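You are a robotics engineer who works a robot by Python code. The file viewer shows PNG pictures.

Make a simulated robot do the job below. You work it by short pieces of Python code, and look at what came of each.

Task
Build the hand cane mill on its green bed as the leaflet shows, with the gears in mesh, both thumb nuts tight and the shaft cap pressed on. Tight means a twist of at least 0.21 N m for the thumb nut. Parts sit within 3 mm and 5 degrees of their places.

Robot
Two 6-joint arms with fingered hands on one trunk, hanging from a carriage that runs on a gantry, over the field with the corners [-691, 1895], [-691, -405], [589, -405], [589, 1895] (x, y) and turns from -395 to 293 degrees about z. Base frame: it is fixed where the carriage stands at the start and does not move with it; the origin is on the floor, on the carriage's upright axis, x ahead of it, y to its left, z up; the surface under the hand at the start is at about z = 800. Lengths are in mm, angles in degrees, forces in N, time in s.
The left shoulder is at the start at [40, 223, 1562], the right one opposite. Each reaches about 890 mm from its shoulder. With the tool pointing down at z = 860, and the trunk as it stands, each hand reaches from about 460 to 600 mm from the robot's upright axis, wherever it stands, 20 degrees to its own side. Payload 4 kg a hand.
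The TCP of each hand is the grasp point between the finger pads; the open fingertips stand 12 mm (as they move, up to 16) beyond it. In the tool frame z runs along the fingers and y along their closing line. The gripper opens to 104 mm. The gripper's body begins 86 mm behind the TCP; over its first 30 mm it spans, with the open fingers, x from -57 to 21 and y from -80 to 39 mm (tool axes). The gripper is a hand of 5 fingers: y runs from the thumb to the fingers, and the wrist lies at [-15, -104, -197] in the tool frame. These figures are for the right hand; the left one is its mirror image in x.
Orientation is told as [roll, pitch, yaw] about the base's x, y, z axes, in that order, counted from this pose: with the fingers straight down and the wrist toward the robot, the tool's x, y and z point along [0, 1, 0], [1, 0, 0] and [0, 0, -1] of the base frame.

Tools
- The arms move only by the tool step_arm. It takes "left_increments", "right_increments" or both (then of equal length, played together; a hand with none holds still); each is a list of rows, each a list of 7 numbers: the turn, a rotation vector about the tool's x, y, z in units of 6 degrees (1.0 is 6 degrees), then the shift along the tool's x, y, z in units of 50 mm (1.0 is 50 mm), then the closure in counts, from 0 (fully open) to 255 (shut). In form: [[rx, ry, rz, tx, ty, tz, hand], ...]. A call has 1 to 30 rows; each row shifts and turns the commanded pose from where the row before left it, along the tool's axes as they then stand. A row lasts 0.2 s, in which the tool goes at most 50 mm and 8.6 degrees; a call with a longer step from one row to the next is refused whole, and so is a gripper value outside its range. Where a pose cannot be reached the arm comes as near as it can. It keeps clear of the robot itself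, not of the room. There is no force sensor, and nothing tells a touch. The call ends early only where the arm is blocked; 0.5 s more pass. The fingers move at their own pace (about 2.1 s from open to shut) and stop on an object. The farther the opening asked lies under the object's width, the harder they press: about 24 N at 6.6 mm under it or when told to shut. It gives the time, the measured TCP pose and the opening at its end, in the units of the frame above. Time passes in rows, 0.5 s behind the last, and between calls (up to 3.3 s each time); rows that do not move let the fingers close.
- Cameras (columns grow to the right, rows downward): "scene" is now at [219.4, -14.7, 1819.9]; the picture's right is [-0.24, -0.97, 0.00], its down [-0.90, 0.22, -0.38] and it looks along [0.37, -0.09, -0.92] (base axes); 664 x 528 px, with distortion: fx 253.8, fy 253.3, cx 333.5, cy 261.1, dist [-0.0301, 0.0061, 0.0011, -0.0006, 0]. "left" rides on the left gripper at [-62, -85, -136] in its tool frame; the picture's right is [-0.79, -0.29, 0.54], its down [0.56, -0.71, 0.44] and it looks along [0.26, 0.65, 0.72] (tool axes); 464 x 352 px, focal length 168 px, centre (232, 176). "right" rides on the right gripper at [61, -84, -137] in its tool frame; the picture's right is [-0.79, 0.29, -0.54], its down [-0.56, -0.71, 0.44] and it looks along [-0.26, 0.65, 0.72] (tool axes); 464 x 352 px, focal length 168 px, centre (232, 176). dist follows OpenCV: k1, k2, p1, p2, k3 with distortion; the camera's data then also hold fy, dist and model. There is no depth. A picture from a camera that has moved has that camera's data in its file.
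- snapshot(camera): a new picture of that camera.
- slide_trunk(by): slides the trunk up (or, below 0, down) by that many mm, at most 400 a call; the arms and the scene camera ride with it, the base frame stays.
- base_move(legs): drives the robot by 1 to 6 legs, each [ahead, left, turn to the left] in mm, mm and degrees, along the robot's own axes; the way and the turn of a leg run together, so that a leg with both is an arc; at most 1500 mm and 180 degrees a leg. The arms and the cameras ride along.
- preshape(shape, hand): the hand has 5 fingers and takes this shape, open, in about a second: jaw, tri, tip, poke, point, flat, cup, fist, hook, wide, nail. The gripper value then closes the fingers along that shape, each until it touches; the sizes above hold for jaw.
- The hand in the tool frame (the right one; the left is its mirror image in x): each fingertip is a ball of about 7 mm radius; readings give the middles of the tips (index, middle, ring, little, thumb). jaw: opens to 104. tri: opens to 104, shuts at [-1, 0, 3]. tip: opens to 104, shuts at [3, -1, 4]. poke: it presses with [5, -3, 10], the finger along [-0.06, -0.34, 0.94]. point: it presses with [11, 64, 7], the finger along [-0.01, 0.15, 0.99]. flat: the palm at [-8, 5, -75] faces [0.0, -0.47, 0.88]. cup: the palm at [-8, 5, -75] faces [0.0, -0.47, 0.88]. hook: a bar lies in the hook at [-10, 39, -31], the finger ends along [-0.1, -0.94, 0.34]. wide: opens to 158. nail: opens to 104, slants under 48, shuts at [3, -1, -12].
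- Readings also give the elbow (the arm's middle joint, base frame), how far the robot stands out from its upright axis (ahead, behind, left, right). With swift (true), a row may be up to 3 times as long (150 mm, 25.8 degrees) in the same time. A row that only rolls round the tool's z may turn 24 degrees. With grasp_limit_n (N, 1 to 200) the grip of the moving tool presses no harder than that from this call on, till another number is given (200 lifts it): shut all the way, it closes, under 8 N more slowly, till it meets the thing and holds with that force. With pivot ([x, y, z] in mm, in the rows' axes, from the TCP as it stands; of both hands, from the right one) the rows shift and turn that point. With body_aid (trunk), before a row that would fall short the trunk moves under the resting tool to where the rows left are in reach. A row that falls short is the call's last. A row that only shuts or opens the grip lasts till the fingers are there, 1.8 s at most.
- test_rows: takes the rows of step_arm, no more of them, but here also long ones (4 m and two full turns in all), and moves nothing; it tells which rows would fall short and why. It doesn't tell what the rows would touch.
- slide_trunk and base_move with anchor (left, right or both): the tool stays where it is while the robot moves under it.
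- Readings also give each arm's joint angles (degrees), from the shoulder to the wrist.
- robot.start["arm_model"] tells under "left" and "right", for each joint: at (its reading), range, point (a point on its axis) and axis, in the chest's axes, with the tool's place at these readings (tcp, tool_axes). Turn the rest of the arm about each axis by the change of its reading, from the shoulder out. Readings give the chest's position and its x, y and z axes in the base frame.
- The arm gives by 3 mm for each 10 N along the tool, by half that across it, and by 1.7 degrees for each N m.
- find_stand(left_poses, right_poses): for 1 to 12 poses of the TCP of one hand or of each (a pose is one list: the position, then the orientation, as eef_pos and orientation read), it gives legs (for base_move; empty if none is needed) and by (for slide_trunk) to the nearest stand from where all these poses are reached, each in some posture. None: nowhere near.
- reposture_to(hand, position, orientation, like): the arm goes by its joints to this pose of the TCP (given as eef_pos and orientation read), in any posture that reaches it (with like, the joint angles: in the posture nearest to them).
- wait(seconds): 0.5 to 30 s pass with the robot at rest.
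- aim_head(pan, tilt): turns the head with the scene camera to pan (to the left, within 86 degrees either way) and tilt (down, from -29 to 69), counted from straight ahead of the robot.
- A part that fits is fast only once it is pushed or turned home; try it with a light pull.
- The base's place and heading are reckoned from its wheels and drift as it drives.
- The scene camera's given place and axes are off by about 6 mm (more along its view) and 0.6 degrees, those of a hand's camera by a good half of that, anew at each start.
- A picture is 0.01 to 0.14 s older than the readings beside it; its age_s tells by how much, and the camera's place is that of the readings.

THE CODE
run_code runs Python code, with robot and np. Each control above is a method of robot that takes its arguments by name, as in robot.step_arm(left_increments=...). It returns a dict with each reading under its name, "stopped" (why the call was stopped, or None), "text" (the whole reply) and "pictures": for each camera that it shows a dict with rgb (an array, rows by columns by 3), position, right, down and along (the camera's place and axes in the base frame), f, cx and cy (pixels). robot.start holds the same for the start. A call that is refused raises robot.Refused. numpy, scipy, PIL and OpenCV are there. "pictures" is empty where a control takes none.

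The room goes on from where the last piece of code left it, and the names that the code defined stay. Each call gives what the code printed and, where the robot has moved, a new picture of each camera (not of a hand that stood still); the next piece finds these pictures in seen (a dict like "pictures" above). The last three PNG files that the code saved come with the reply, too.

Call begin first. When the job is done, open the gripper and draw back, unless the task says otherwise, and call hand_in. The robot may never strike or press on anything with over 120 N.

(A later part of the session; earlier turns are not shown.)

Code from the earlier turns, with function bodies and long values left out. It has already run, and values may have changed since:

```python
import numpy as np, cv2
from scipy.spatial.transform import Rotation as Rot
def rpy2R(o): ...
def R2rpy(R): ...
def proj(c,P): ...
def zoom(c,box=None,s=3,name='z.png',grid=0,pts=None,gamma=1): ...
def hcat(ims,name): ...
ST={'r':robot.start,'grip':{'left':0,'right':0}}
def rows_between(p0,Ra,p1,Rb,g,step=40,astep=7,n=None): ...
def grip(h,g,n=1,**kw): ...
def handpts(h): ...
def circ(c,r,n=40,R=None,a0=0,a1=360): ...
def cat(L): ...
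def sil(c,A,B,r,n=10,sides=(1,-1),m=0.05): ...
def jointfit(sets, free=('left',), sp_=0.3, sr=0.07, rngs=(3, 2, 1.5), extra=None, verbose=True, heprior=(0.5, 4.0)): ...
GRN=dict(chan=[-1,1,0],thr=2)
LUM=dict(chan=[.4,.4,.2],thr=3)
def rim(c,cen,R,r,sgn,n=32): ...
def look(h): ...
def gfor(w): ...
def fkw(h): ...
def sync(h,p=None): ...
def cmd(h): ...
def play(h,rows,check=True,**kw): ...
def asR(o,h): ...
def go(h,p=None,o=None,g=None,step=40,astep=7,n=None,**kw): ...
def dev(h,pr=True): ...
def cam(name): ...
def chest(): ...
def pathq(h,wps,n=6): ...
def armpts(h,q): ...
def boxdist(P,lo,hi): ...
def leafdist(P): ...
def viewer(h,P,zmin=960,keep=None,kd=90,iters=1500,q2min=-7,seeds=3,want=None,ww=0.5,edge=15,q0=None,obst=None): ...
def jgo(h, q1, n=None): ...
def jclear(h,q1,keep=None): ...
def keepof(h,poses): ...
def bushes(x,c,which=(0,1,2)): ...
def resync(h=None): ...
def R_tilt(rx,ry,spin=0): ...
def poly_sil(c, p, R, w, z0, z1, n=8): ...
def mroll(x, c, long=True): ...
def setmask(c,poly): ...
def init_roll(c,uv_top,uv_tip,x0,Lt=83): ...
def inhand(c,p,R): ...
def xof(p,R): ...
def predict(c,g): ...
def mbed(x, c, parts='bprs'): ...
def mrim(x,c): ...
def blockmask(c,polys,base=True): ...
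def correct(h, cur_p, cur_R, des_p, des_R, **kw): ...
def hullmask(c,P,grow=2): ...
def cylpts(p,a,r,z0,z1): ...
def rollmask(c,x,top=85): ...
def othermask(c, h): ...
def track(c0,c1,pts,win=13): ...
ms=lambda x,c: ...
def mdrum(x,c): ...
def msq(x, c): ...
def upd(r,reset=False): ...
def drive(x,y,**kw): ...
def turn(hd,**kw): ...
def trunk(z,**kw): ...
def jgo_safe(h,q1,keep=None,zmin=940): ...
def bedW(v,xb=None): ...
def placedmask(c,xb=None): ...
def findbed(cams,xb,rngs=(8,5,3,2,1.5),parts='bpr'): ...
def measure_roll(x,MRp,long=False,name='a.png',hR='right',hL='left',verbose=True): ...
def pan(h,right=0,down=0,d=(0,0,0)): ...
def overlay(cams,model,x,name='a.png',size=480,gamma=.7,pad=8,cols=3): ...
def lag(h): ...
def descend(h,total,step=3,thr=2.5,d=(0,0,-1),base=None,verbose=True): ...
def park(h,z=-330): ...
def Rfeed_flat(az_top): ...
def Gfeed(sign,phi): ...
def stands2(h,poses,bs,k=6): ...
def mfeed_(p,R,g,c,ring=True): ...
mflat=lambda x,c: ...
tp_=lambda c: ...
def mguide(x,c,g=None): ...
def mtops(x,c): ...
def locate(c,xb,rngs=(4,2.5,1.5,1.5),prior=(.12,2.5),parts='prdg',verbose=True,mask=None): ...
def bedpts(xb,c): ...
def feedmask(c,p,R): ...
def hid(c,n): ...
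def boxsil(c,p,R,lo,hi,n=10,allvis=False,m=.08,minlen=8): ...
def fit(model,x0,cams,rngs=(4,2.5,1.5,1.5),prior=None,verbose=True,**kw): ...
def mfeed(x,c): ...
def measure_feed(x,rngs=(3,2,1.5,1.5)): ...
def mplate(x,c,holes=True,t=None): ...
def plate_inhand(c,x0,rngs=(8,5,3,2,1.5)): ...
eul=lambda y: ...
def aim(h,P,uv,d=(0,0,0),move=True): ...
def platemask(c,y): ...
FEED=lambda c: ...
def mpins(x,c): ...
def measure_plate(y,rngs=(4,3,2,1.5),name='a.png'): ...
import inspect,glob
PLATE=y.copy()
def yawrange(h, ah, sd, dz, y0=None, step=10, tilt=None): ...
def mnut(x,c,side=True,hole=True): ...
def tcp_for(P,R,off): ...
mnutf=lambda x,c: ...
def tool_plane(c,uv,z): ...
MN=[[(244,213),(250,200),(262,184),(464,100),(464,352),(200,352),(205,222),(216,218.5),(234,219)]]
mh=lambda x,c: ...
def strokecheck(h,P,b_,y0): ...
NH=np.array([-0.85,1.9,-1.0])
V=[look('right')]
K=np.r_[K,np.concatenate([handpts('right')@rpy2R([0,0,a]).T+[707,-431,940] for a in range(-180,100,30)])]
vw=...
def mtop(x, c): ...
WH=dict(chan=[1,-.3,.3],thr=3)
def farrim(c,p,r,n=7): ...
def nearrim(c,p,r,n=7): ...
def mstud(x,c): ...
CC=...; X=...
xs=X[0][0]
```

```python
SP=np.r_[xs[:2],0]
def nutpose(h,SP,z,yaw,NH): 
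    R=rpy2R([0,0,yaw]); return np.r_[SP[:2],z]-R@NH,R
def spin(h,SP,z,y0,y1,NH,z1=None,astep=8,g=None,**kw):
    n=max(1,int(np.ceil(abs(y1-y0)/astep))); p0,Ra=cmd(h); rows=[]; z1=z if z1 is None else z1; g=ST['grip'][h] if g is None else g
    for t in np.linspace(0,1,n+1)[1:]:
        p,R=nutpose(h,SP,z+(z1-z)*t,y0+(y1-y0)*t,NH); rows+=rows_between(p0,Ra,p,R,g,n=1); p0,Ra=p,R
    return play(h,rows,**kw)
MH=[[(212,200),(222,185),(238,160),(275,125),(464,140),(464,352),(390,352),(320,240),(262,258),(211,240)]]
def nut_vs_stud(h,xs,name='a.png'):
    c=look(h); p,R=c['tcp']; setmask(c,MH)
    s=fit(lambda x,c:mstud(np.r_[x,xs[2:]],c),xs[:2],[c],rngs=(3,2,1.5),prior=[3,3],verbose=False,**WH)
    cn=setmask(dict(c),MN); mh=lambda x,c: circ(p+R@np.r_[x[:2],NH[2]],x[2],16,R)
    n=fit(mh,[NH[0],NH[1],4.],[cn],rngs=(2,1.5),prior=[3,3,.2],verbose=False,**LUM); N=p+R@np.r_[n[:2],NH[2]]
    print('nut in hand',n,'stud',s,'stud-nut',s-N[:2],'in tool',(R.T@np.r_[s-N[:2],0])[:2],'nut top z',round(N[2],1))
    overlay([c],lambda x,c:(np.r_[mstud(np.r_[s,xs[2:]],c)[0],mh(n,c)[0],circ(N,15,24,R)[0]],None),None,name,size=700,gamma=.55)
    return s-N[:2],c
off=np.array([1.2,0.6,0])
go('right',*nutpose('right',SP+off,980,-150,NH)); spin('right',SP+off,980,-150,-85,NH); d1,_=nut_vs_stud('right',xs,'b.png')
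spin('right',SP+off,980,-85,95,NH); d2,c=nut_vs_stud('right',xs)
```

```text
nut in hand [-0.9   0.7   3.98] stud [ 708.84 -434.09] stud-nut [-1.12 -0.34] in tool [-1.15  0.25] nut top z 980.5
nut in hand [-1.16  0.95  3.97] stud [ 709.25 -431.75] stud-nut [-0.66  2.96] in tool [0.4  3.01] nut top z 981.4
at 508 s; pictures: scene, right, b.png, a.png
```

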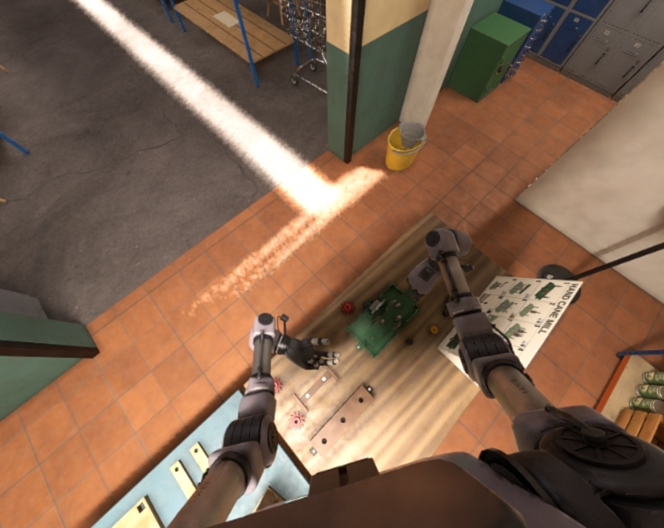

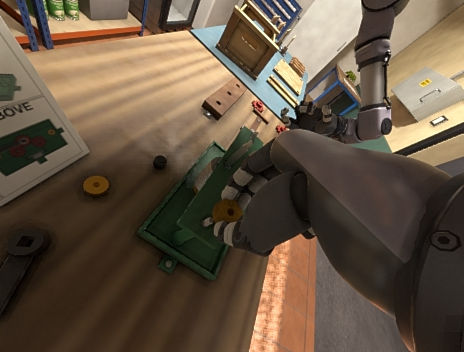

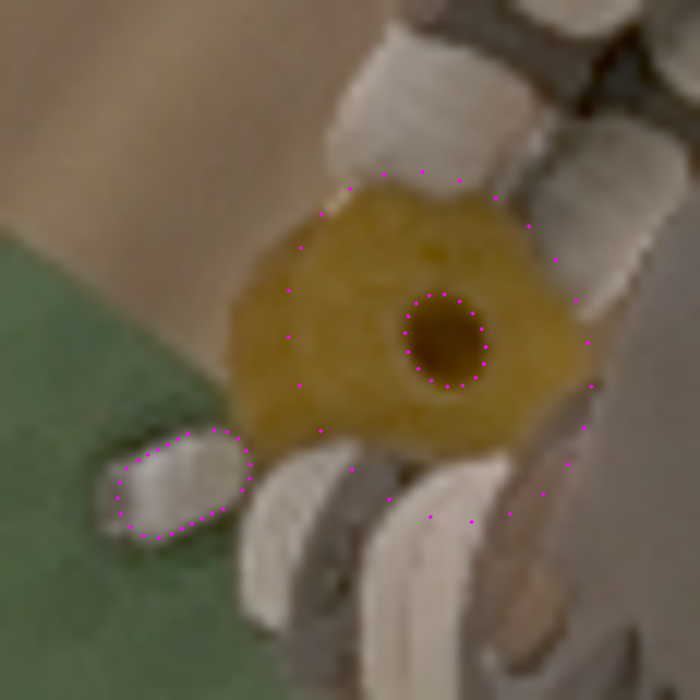

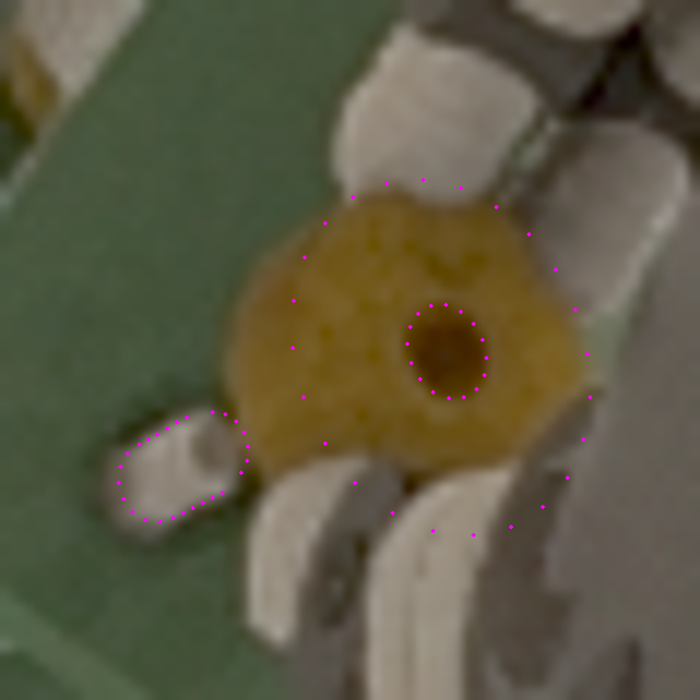

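```python
NH=np.array([-1.0,0.85,-1.0]); AX=SP+[0.3,1.9,0]
go('right',*nutpose('right',AX,978,95,NH)); d,c=nut_vs_stud('right',xs)
go('right',*nutpose('right',AX,962,95,NH),step=8); c=look('right'); dev('right'); cL=cam('left')
u,v=proj(cL,np.r_[AX[:2],945]); a=zoom(cL,(u-30,v-30,u+30,v+30),12,None,gamma=.55).rotate(180)
u,v=proj(c,np.r_[AX[:2],950]); b_=zoom(c,(u-30,v-30,u+30,v+30),12,None,gamma=.55); hcat([a,b_],'b.png')
```

```text
nut in hand [-0.94  0.7   3.98] stud [ 708.17 -433.08] stud-nut [-0.17 -0.7 ] in tool [ 0.23 -0.68] nut top z 978.6
cmd [ 707.84 -432.52  961.  ] meas-cmd [-0.94 -1.18  1.6 ] fk-cmd [-1.13 -1.18  0.65] rot [-0.01  0.1  -0.  ] w 20.7
at 511 s; pictures: scene, right, a.png, b.png
```

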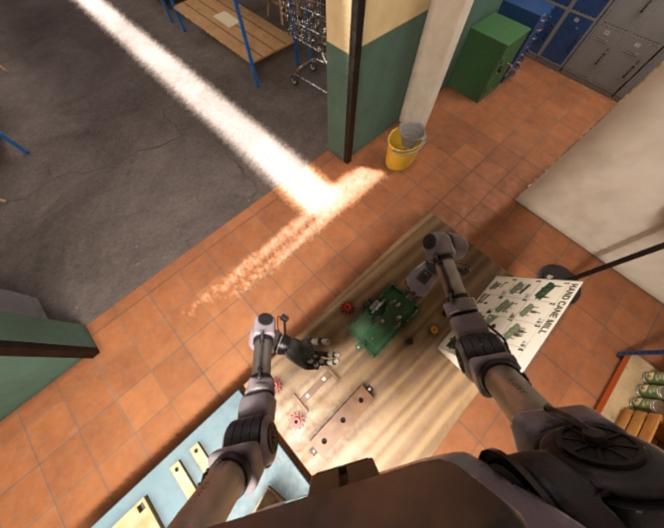

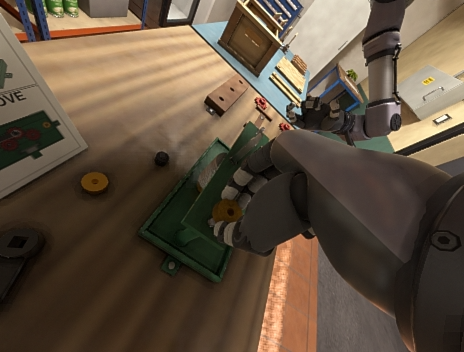

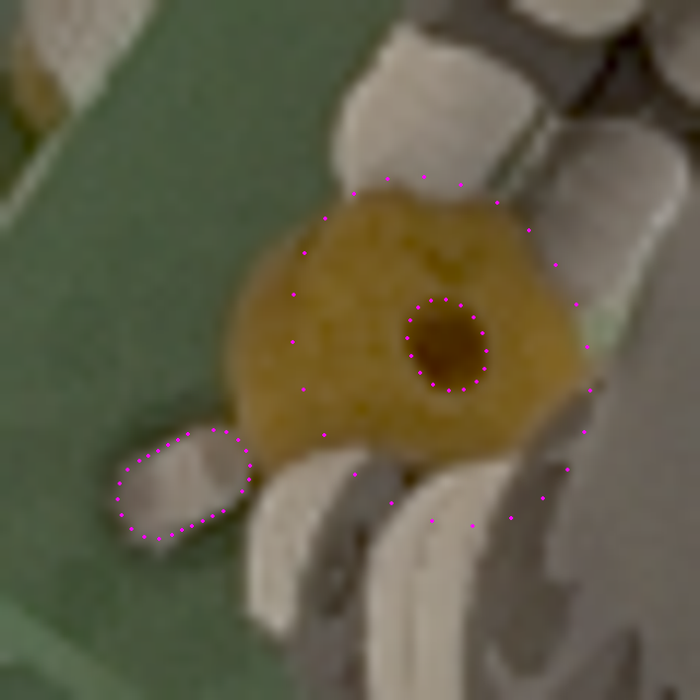

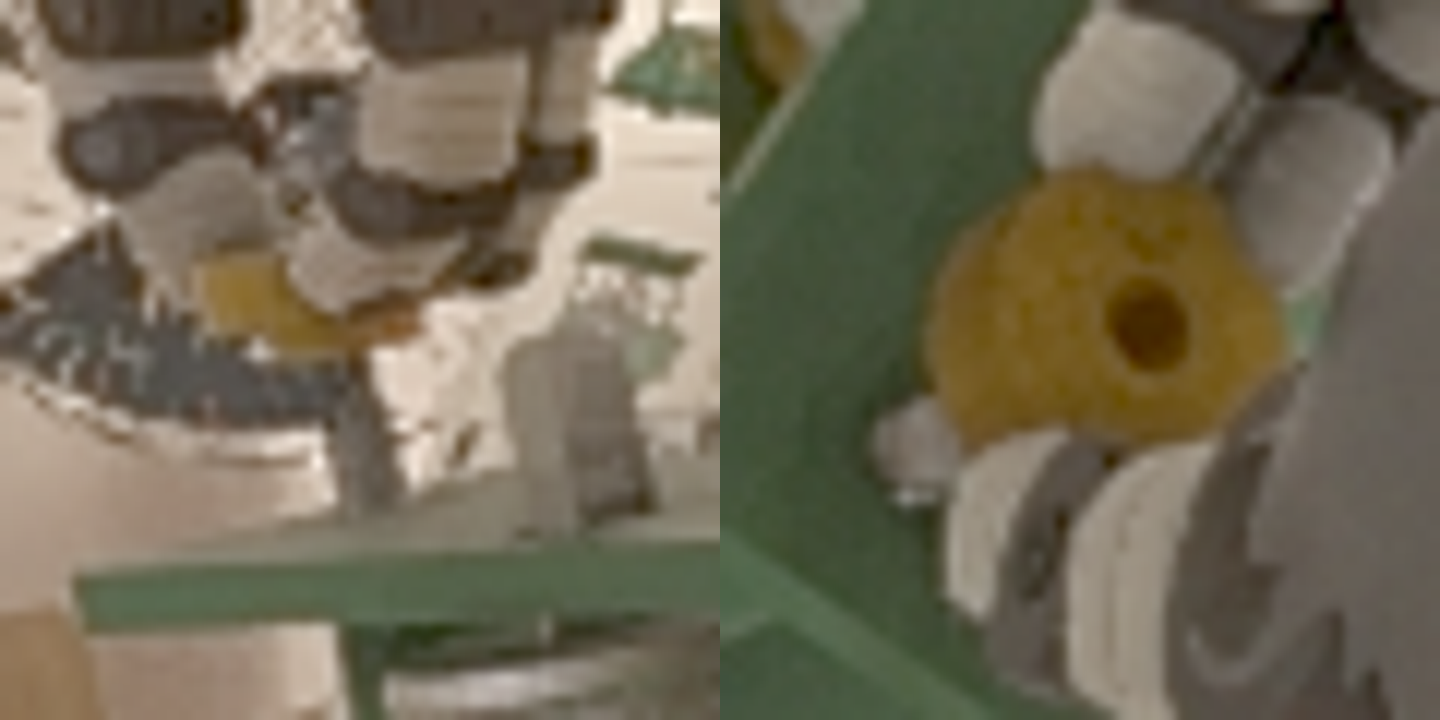

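```python
def sideview(P,name='b.png',h='right',v='left',w=30,s=12,rot=180):
    c=look(h); cL=cam(v)
    u,v_=proj(cL,P); a=zoom(cL,(u-w,v_-w,u+w,v_+w),s,None,gamma=.55).rotate(rot)
    u,v_=proj(c,P); b_=zoom(c,(u-w,v_-w,u+w,v_+w),s,None,gamma=.55); hcat([a,b_],name); return c,cL
def nuthole(c,z=None):
    p,R=c['tcp']; cn=setmask(dict(c),MN); z=NH[2] if z is None else z; mh=lambda x,c: circ(p+R@np.r_[x[:2],z],x[2],16,R)
    return fit(mh,[NH[0],NH[1],4.],[cn],rngs=(3,2,1.5),prior=[3,3,.2],verbose=False,**LUM)
b=lag('right'); descend('right',21,1.5,1.7,base=b); c,cL=sideview(np.r_[AX[:2],940]); print(nuthole(c)); dev('right')
```

```text
descend (travel, held back) [(1.5, -1.1), (3.0, -0.2), (4.5, -1.0), (6.0, -0.8), (7.5, -0.4), (9.0, -0.5), (10.5, -0.8), (12.0, -0.6), (13.5, 0.1), (15.0, -0.3), (16.5, -0.5), (18.0, 0.2), (19.5, -0.9), (21.0, -0.7)] lateral [ 0.86 -0.14  0.  ] cmd [ 707.84 -432.52  940.  ]
[-0.79  0.48  3.93]
cmd [ 707.84 -432.52  940.  ] meas-cmd [-0.34 -0.78  0.2 ] fk-cmd [-1.12 -1.06 -0.26] rot [-0.01  0.1  -0.  ] w 20.9
at 518 s; pictures: scene, right, b.png
```

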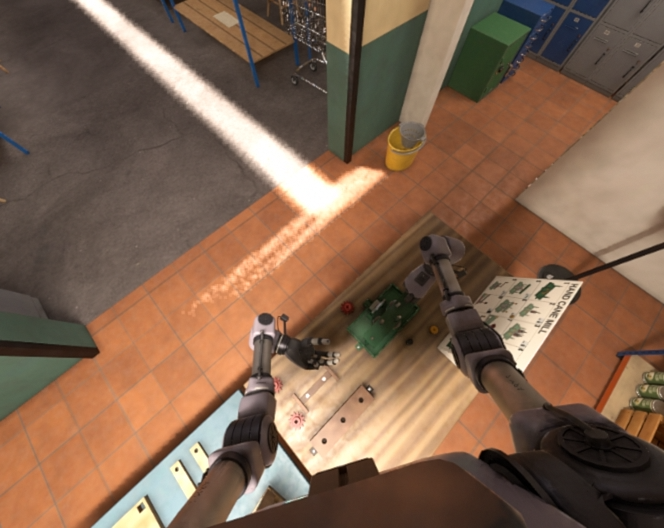

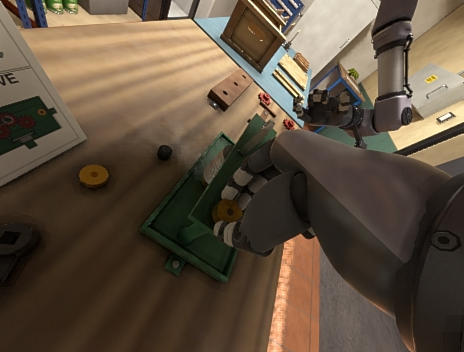

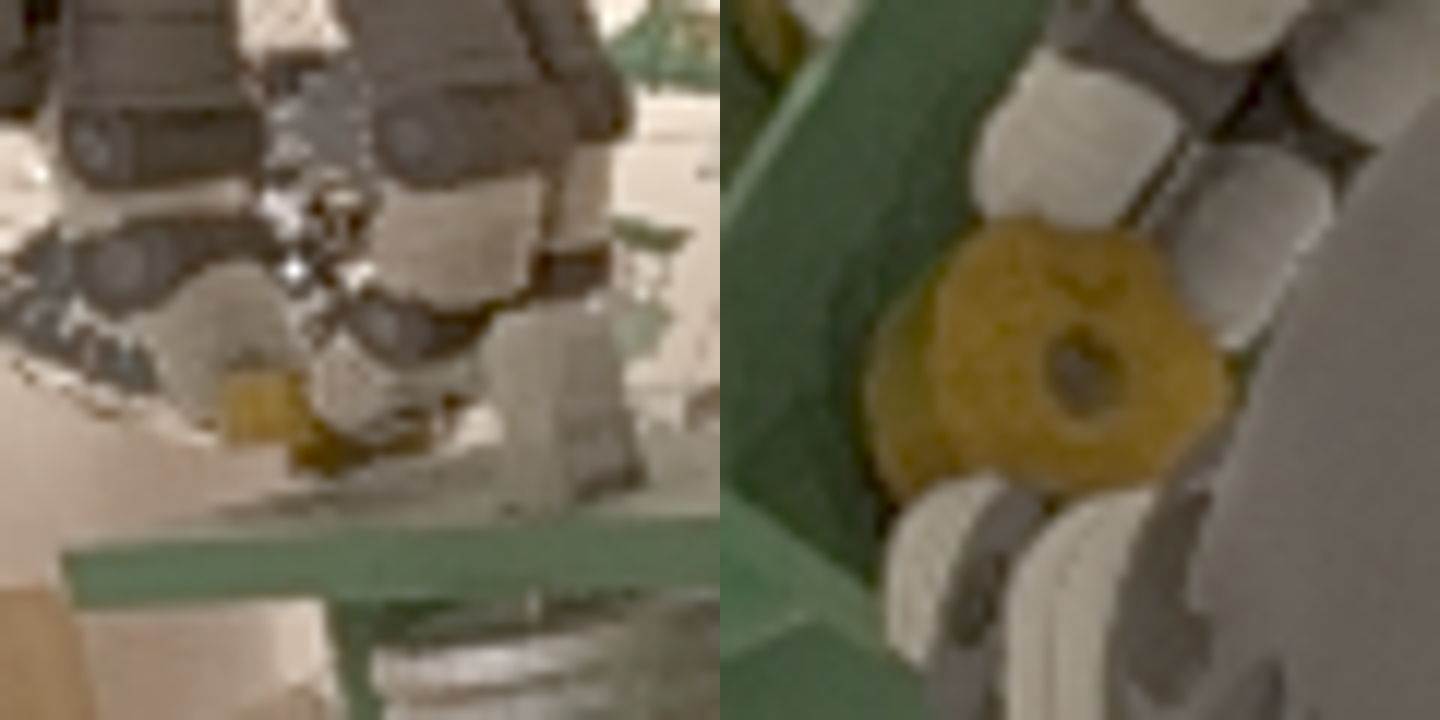

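```python
b=np.array([-0.8,-1.0,0.3]); descend('right',8,1,1.5,base=b); c,cL=sideview(np.r_[AX[:2],935]); print(nuthole(c)); dev('right'); print(ST['r']['right_fingertips'])
```

```text
descend (travel, held back) [(1, 0.6), (2, 1.2), (3, 1.8)] lateral [ 0.75 -0.08  0.  ] cmd [ 707.84 -432.52  937.  ]
[-1.3   1.14  3.82]
cmd [ 707.84 -432.52  937.  ] meas-cmd [ 0.46 -0.28  2.9 ] fk-cmd [-0.49 -0.83  1.57] rot [0.09 0.11 0.1 ] w 21.1
[[6.9, 17.9, 3.4], [-9.5, 16.9, 4.7], [-26.8, -4.2, -66.4], [-42.8, -7.5, -71.5], [0.9, -17.9, 2.9]]
at 520 s; pictures: scene, b.png
```

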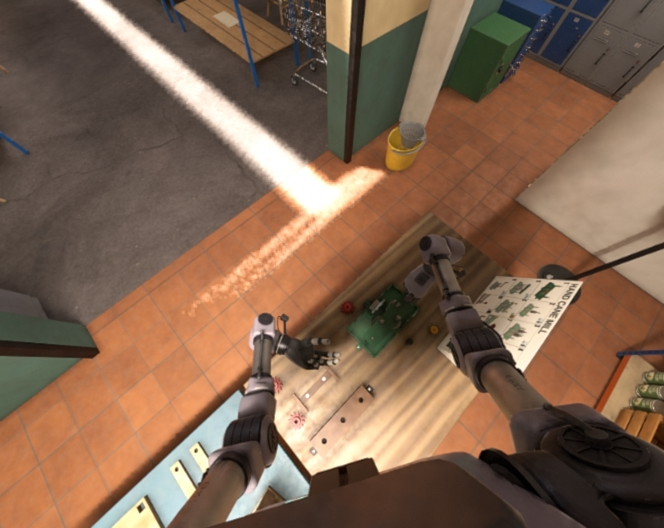

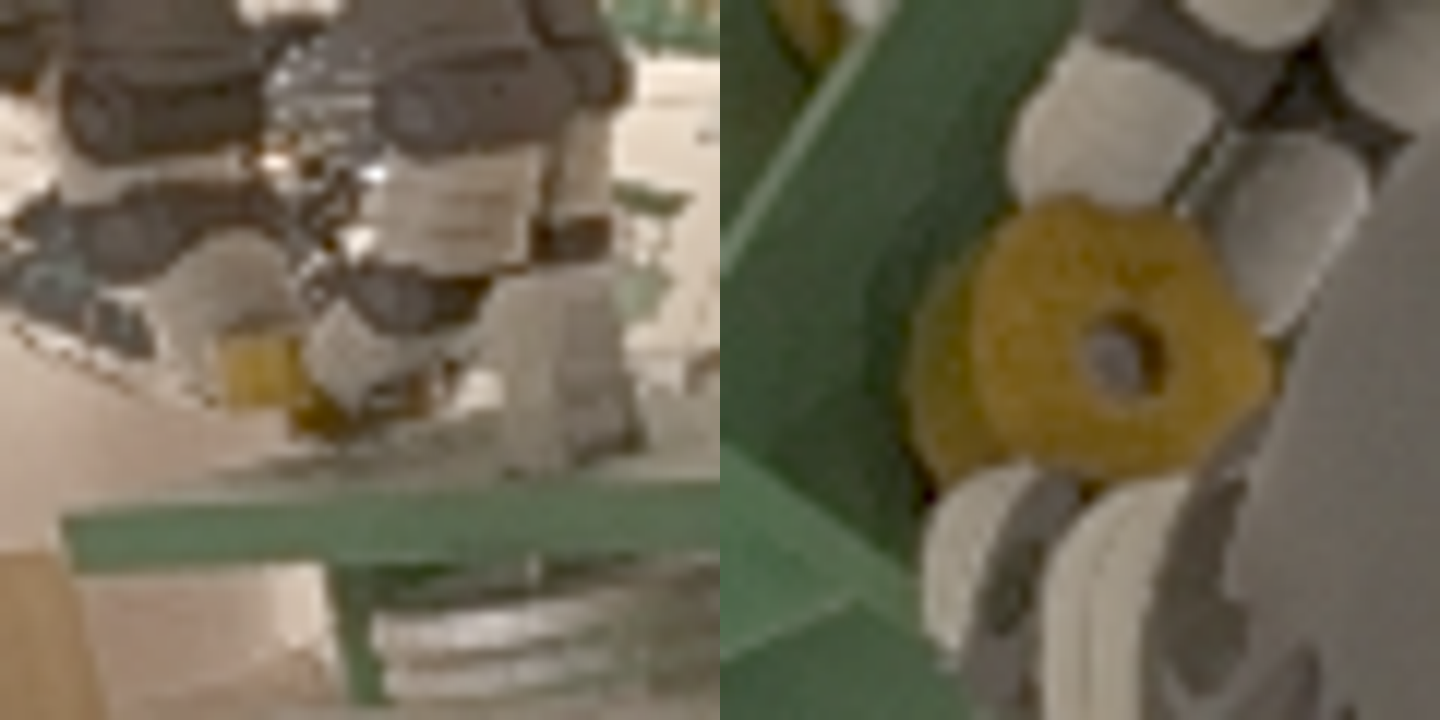

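```python
def curyaw(h): return R2rpy(cmd(h)[1])[2]
def tstate(h):
    a,f,w=dev(h,False); p,R=cmd(h); Rf=fkw(h)[1]; wf=np.degrees(Rot.from_matrix(Rf@R.T).as_rotvec()); T=np.array(ST['r'][h+'_fingertips'])[[0,1,4]]
    return dict(lag=(a+2*f)/3,z=p[2]+(a[2]+2*f[2])/3,tw=w[2],twf=wf[2],T=T)
def screw(h,AX,z,y0,y1,step=15,NHx=None,follow=True,zlag=1.6,zmin=931,stop=9):
    NHx=NH if NHx is None else NHx; y=y0
    while y>y1+1e-6:
        k=min(step,y-y1); spin(h,AX,z,y,y-k,NHx,astep=5); y-=k; s=tstate(h)
        print(f"yaw {y:6.0f} zc {z:6.1f} z {s['z']:6.1f} lag",s['lag'],f"twist {s['tw']:5.2f} {s['twf']:5.2f} tips",s['T'][:,:2].ravel(),ST['r'][h+'_width'])
        if follow and s['lag'][2]<zlag and z>zmin: z-=min(.6,zlag-s['lag'][2])
        if s['tw']+s['twf']>2*stop: break
    return y,z
yaw,zc=screw('right',AX,938,95,-10,stop=.7); c,cL=sideview(np.r_[AX[:2],935]); print(nuthole(c))
```

```text
yaw     80 zc  938.0 z  938.8 lag [ 0.04 -0.71  1.79] twist  0.40  0.31 tips [  6.9  18.4  -9.5  16.9  -0.6 -17.8] 21.8
yaw     65 zc  938.0 z  939.2 lag [-0.4  -1.37  2.17] twist  0.40  0.42 tips [  6.9  18.4  -9.5  16.9  -0.6 -17.8] 21.7
yaw     50 zc  938.0 z  939.0 lag [-0.08 -1.42  1.99] twist  0.30  0.26 tips [  7.1  17.5  -9.5  16.9   0.9 -18.6] 21.6
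yaw     35 zc  938.0 z  939.3 lag [ 0.02 -1.73  2.31] twist  0.10  0.26 tips [  7.5  18.1  -9.5  16.9   0.2 -18. ] 21.8
yaw     20 zc  938.0 z  938.5 lag [-0.28 -0.43  1.51] twist  0.00  0.03 tips [  7.5  18.1 -10.2  18.8  -0.6 -18.2] 22.0
yaw      5 zc  937.9 z  938.3 lag [-0.82 -1.06  1.38] twist  0.30  0.41 tips [  7.3  17.5 -10.2  18.8  -0.2 -17.4] 21.4
yaw    -10 zc  937.7 z  938.6 lag [ 0.19 -0.78  1.96] twist  0.10  0.15 tips [  7.3  17.5 -10.2  18.8  -0.2 -17.4] 21.4
[-0.91  1.73  4.03]
at 527 s; pictures: scene, right, b.png
```

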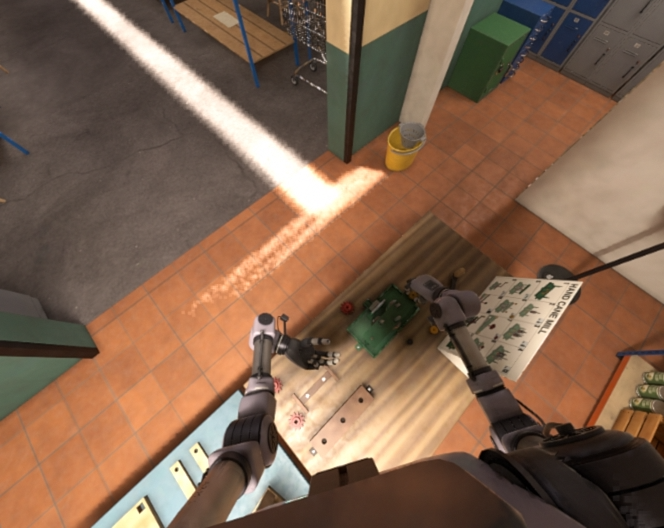

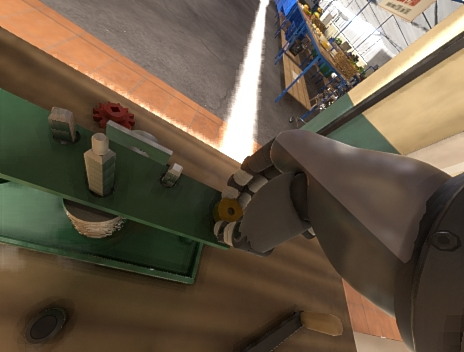

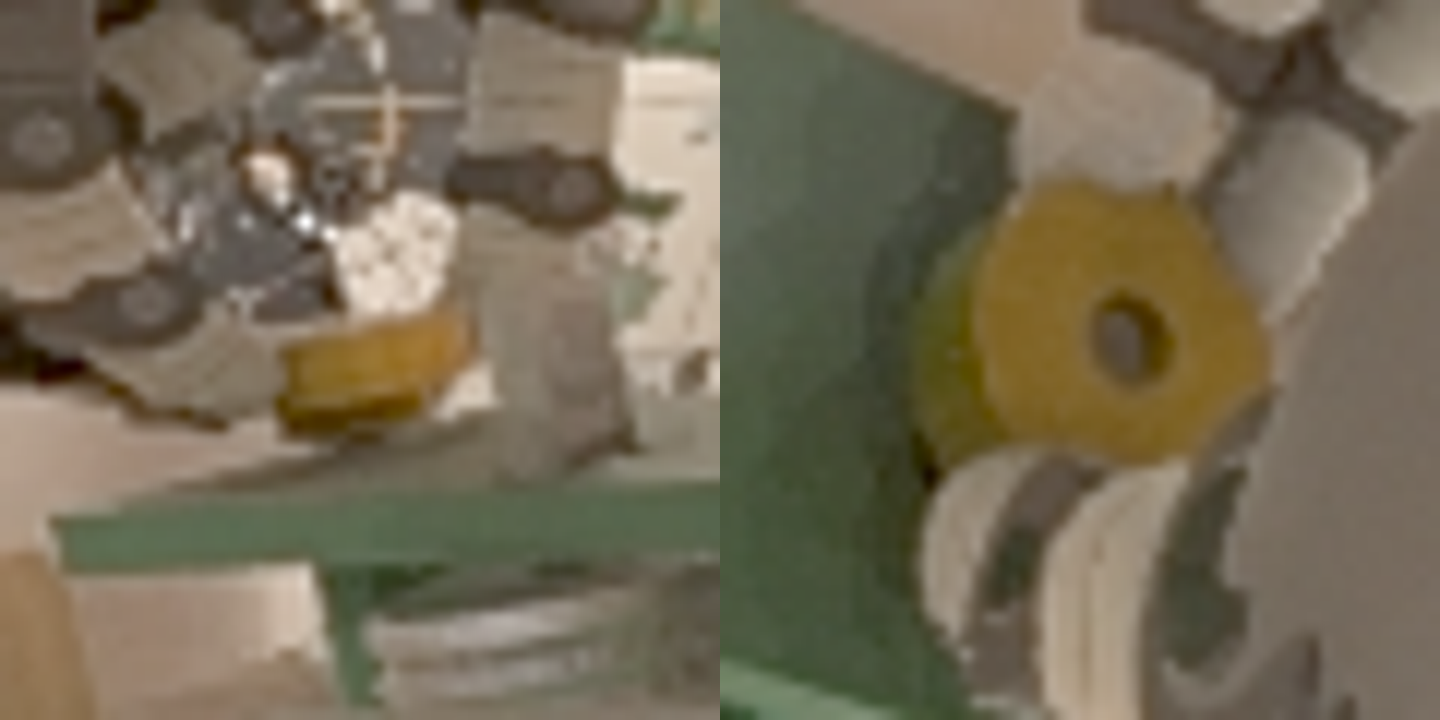

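```python
yaw,zc=screw('right',AX,zc,yaw,-175,stop=.7); c,cL=sideview(np.r_[AX[:2],935]); print(nuthole(c))
def sideover(cL,P,name='a.png',rot=180):
    P=np.array(P); pts=np.r_[circ(P,15,24)[0],circ(P-[0,0,10],15,24)[0],mplate(PLATE+[1.5,-2.2,0,0,0,0],cL,False)[0]]
    u,v=proj(cL,P); zoom(cL,(u-30,v-30,u+30,v+30),14,None,gamma=.55,pts=pts).rotate(rot).save(name)
sideover(cL,np.r_[SP[:2],938])
```

```text
yaw    -25 zc  937.7 z  938.2 lag [-0.47 -0.76  1.53] twist  0.10  0.13 tips [  7.3  17.5 -10.2  18.8  -0.2 -17.4] 21.2
yaw    -40 zc  937.6 z  938.6 lag [-0.12 -1.18  1.99] twist  0.50  0.51 tips [  7.3  17.5 -10.2  18.8  -0.2 -17.4] 21.2
yaw    -55 zc  937.6 z  938.3 lag [-0.2  -0.31  1.67] twist  0.30  0.28 tips [  7.   18.9 -10.2  18.8  -0.2 -17.4] 21.4
yaw    -70 zc  937.6 z  938.4 lag [ 0.03 -0.16  1.77] twist  0.10 -0.05 tips [  7.   18.9 -10.2  18.8  -0.2 -17.4] 21.5
yaw    -85 zc  937.6 z  938.0 lag [-0.91 -0.18  1.34] twist  0.10  0.09 tips [  7.   18.9 -10.2  18.8  -0.2 -17.4] 21.5
yaw   -100 zc  937.4 z  938.2 lag [-0.43 -0.69  1.82] twist  0.20  0.19 tips [  7.   18.9 -10.2  18.8  -0.2 -17.4] 21.5
yaw   -115 zc  937.4 z  938.1 lag [-0.71 -0.69  1.74] twist  0.10  0.05 tips [  7.   18.9 -10.2  18.8  -0.2 -17.4] 21.5
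yaw   -130 zc  937.4 z  938.2 lag [-0.45 -0.58  1.81] twist  0.00  0.07 tips [  7.   18.9  -8.9  18.2  -0.2 -17.4] 21.5
yaw   -145 zc  937.4 z  938.0 lag [-0.62 -0.65  1.62] twist  0.20  0.15 tips [  6.5  18.1 -10.6  18.1  -0.2 -17.4] 21.7
yaw   -160 zc  937.4 z  937.5 lag [-0.62 -0.35  1.16] twist  0.10  0.12 tips [  7.1  17.3 -10.6  18.1  -0.2 -17.4] 21.7
yaw   -175 zc  936.9 z  937.7 lag [-1.28 -0.64  1.73] twist  0.10  0.10 tips [  7.1  17.3 -10.2  16.8  -0.2 -17.4] 22.3
[-0.51 -0.66  3.77]
at 538 s; pictures: scene, right, b.png, a.png
```

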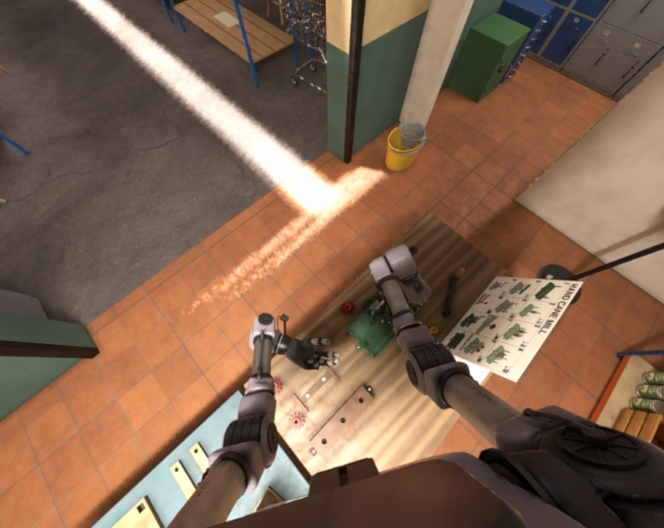

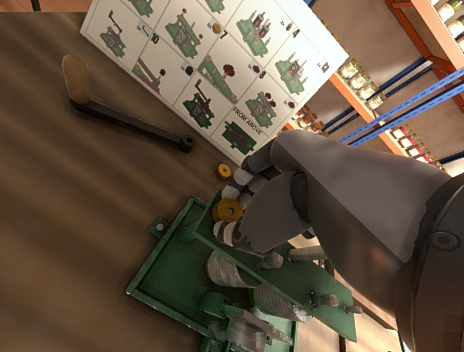

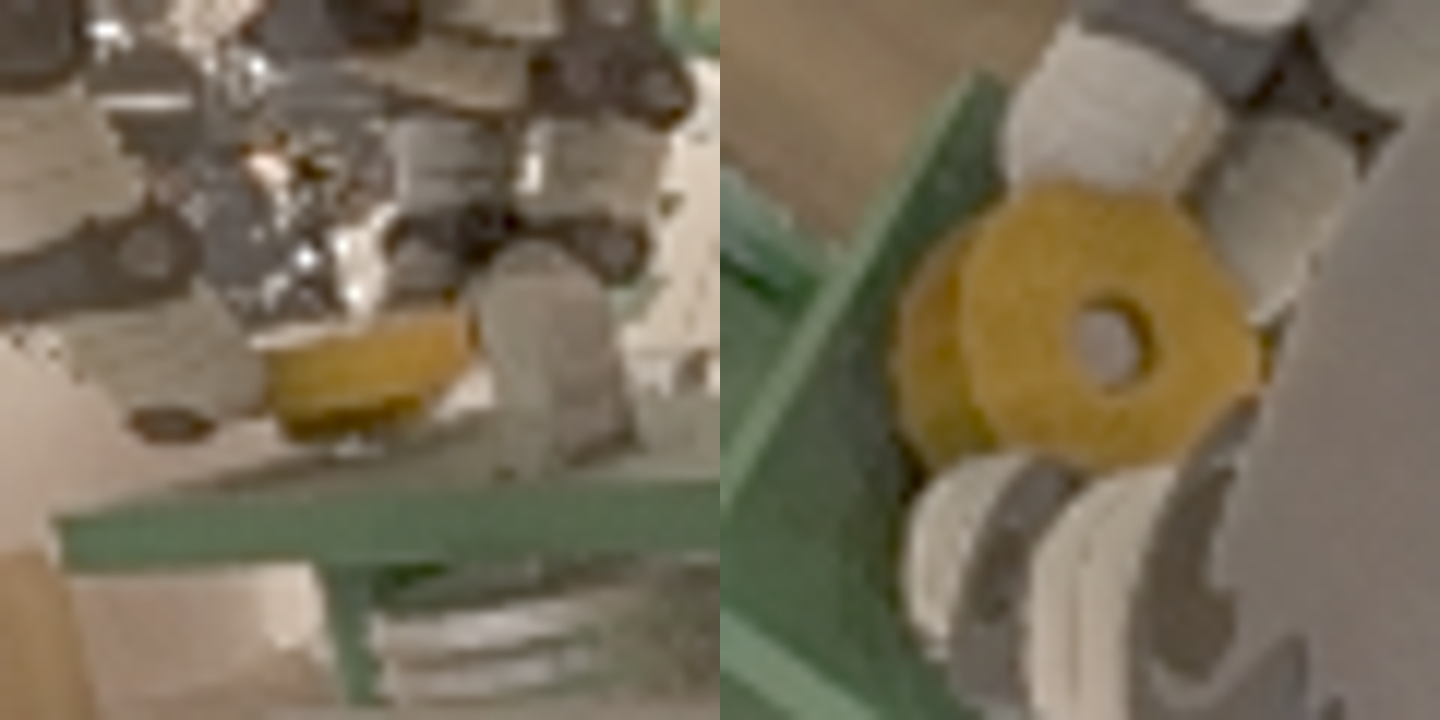

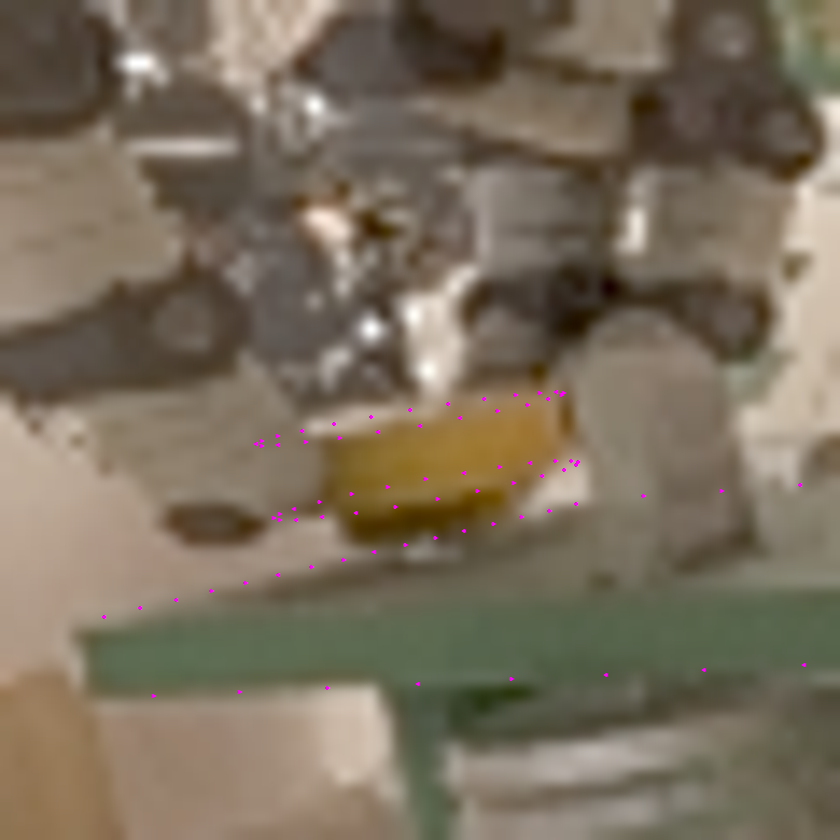

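```python
for z in(938.5,940,941.5):
    go('right',*nutpose('right',AX,z,yaw,NH)); s=tstate('right'); print(z,round(s['z']+1,1),s['lag'])
c=look('right'); print(nuthole(c))
go('right',*nutpose('right',AX,938,yaw,NH)); grip('right',gfor(42)); c,cL=sideview(np.r_[AX[:2],935]); print(ST['r']['right_fingertips'],nuthole(c))
```

```text
938.5 939.1 [-0.79 -0.66  0.55]
940 939.8 [-0.33 -0.54 -0.25]
941.5 940.2 [-0.22 -0.55 -1.27]
[0.53 0.54 4.31]
[[8.0, 28.7, 4.0], [-10.0, 28.5, 3.7], [-25.7, -7.5, -55.4], [-41.6, -10.1, -61.9], [0.0, -30.0, 2.7]] [-0.56  1.53  4.21]
at 542 s; pictures: scene, right, b.png
```

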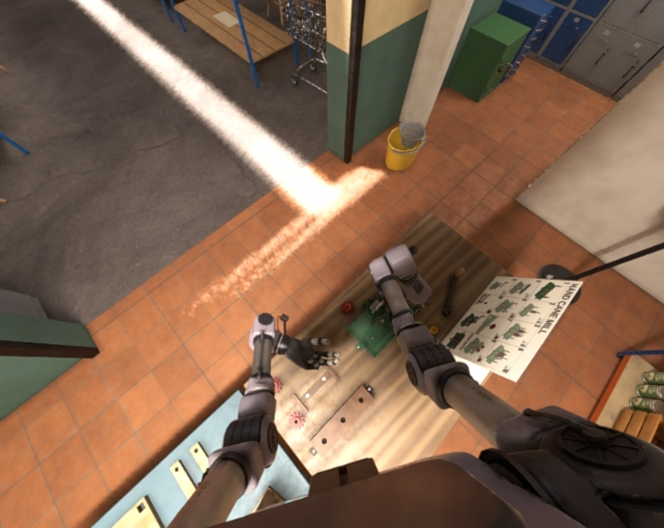

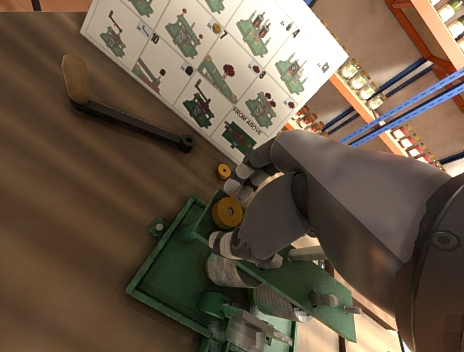

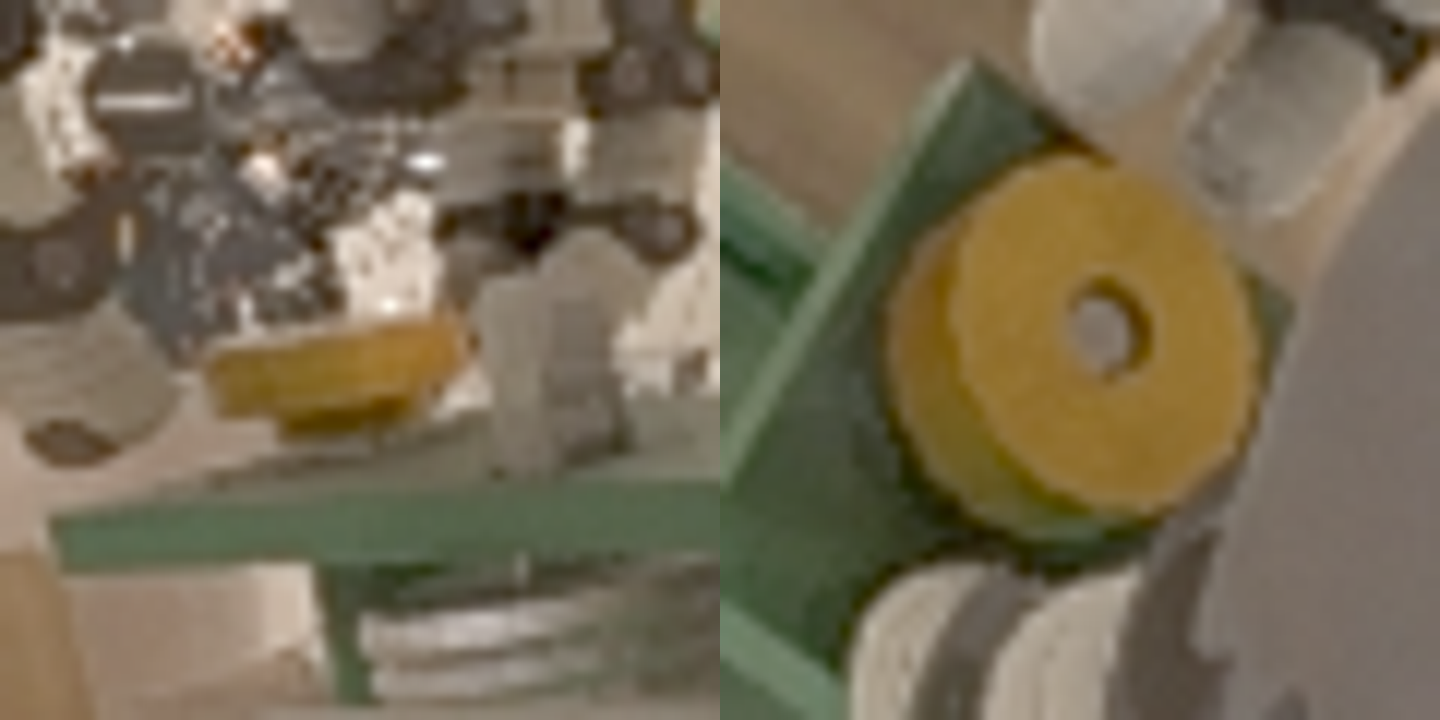

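```python
def regrip(h,AX,z,y0,y1,lim=14):
    grip(h,gfor(42)); spin(h,AX,z,y0,y1,NH,astep=8); c=look(h); n=nuthole(c); print('hole before grip',n,'lag',lag(h))
    grip(h,gfor(34)); grip(h,255,grasp_limit_n=lim); print('lag after grip',lag(h),ST['r'][h+'_width'])
regrip('right',AX,938,yaw,95)
yaw,zc=screw('right',AX,937,95,-175,stop=.62,zlag=1.1); c,cL=sideview(np.r_[AX[:2],935]); print(nuthole(c))
```

```text
hole before grip [-0.52  0.28  4.21] lag [ 0.21 -0.77  0.87]
lag after grip [ 0.1  -0.83  0.89] 23.8
yaw     80 zc  937.0 z  937.6 lag [-0.34 -0.88  1.55] twist  0.50  0.40 tips [  6.2  17.  -10.   16.7   0.4 -19.5] 23.6
yaw     65 zc  937.0 z  937.4 lag [ 0.15 -0.11  1.4 ] twist  0.00  0.07 tips [  7.5  16.4 -10.   16.7   0.2 -19.8] 22.7
yaw     50 zc  937.0 z  937.0 lag [-0.28 -0.52  1.01] twist  0.20  0.16 tips [  7.5  16.8 -10.   16.7   0.2 -19.8] 22.7
yaw     35 zc  936.9 z  936.5 lag [ 0.81 -0.35  0.6 ] twist  0.00 -0.02 tips [  7.5  16.8 -10.   16.7   0.2 -19.8] 22.7
yaw     20 zc  936.4 z  936.7 lag [ 0.62 -0.19  1.29] twist -0.10 -0.02 tips [  7.5  16.8 -10.   16.7   0.2 -19.8] 22.4
yaw      5 zc  936.4 z  936.7 lag [ 0.38 -0.1   1.3 ] twist  0.10  0.04 tips [  7.5  16.8 -10.   16.7   0.2 -19.8] 22.4
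yaw    -10 zc  936.4 z  936.9 lag [ 0.6  -0.69  1.51] twist  0.40  0.38 tips [  7.5  16.8 -10.   16.7   0.2 -19.8] 22.4
yaw    -25 zc  936.4 z  936.8 lag [ 0.22 -0.66  1.33] twist  0.30  0.15 tips [  6.8  16.5 -10.   16.7   1.2 -19.2] 21.6
yaw    -40 zc  936.4 z  936.8 lag [ 0.72 -0.68  1.43] twist  0.30  0.31 tips [  6.8  16.5 -10.   16.7  -0.2 -18.6] 21.7
yaw    -55 zc  936.4 z  936.4 lag [ 1.06 -0.52  0.96] twist  0.30  0.29 tips [  6.8  16.5 -10.2  18.1  -0.2 -18.6] 21.7
yaw    -70 zc  936.3 z  937.0 lag [ 0.96 -0.74  1.69] twist  0.30  0.30 tips [  6.6  17.9 -10.2  18.1  -0.2 -18.6] 21.8
yaw    -85 zc  936.3 z  936.7 lag [ 0.21 -1.77  1.48] twist  0.30  0.29 tips [  6.6  17.6  -9.   17.    1.2 -18.8] 23.1
yaw   -100 zc  936.3 z  936.7 lag [-0.   -1.94  1.45] twist  0.30  0.29 tips [  6.6  17.6  -9.   17.    1.2 -18.8] 23.1
yaw   -115 zc  936.3 z  936.2 lag [ 0.45 -1.21  0.93] twist  0.10  0.17 tips [  6.6  17.6  -9.   17.    0.6 -18.8] 23.1
yaw   -130 zc  936.1 z  936.7 lag [ 0.61 -2.04  1.56] twist  0.20  0.16 tips [  6.6  17.6  -9.   17.    0.6 -18.8] 23.1
yaw   -145 zc  936.1 z  936.3 lag [-0.32 -1.88  1.21] twist  0.10  0.11 tips [  6.6  17.6  -9.   17.    0.6 -18.8] 23.1
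yaw   -160 zc  936.1 z  936.0 lag [-0.28 -1.69  0.94] twist  0.20  0.08 tips [  6.6  17.6  -9.   17.    0.2 -20. ] 23.1
yaw   -175 zc  935.9 z  936.1 lag [-1.05 -1.38  1.16] twist  0.10  0.14 tips [  6.6  17.6  -9.   17.    0.2 -20. ] 23.1
[-1.83 -0.39  3.63]
at 571 s; pictures: scene, right, b.png
```

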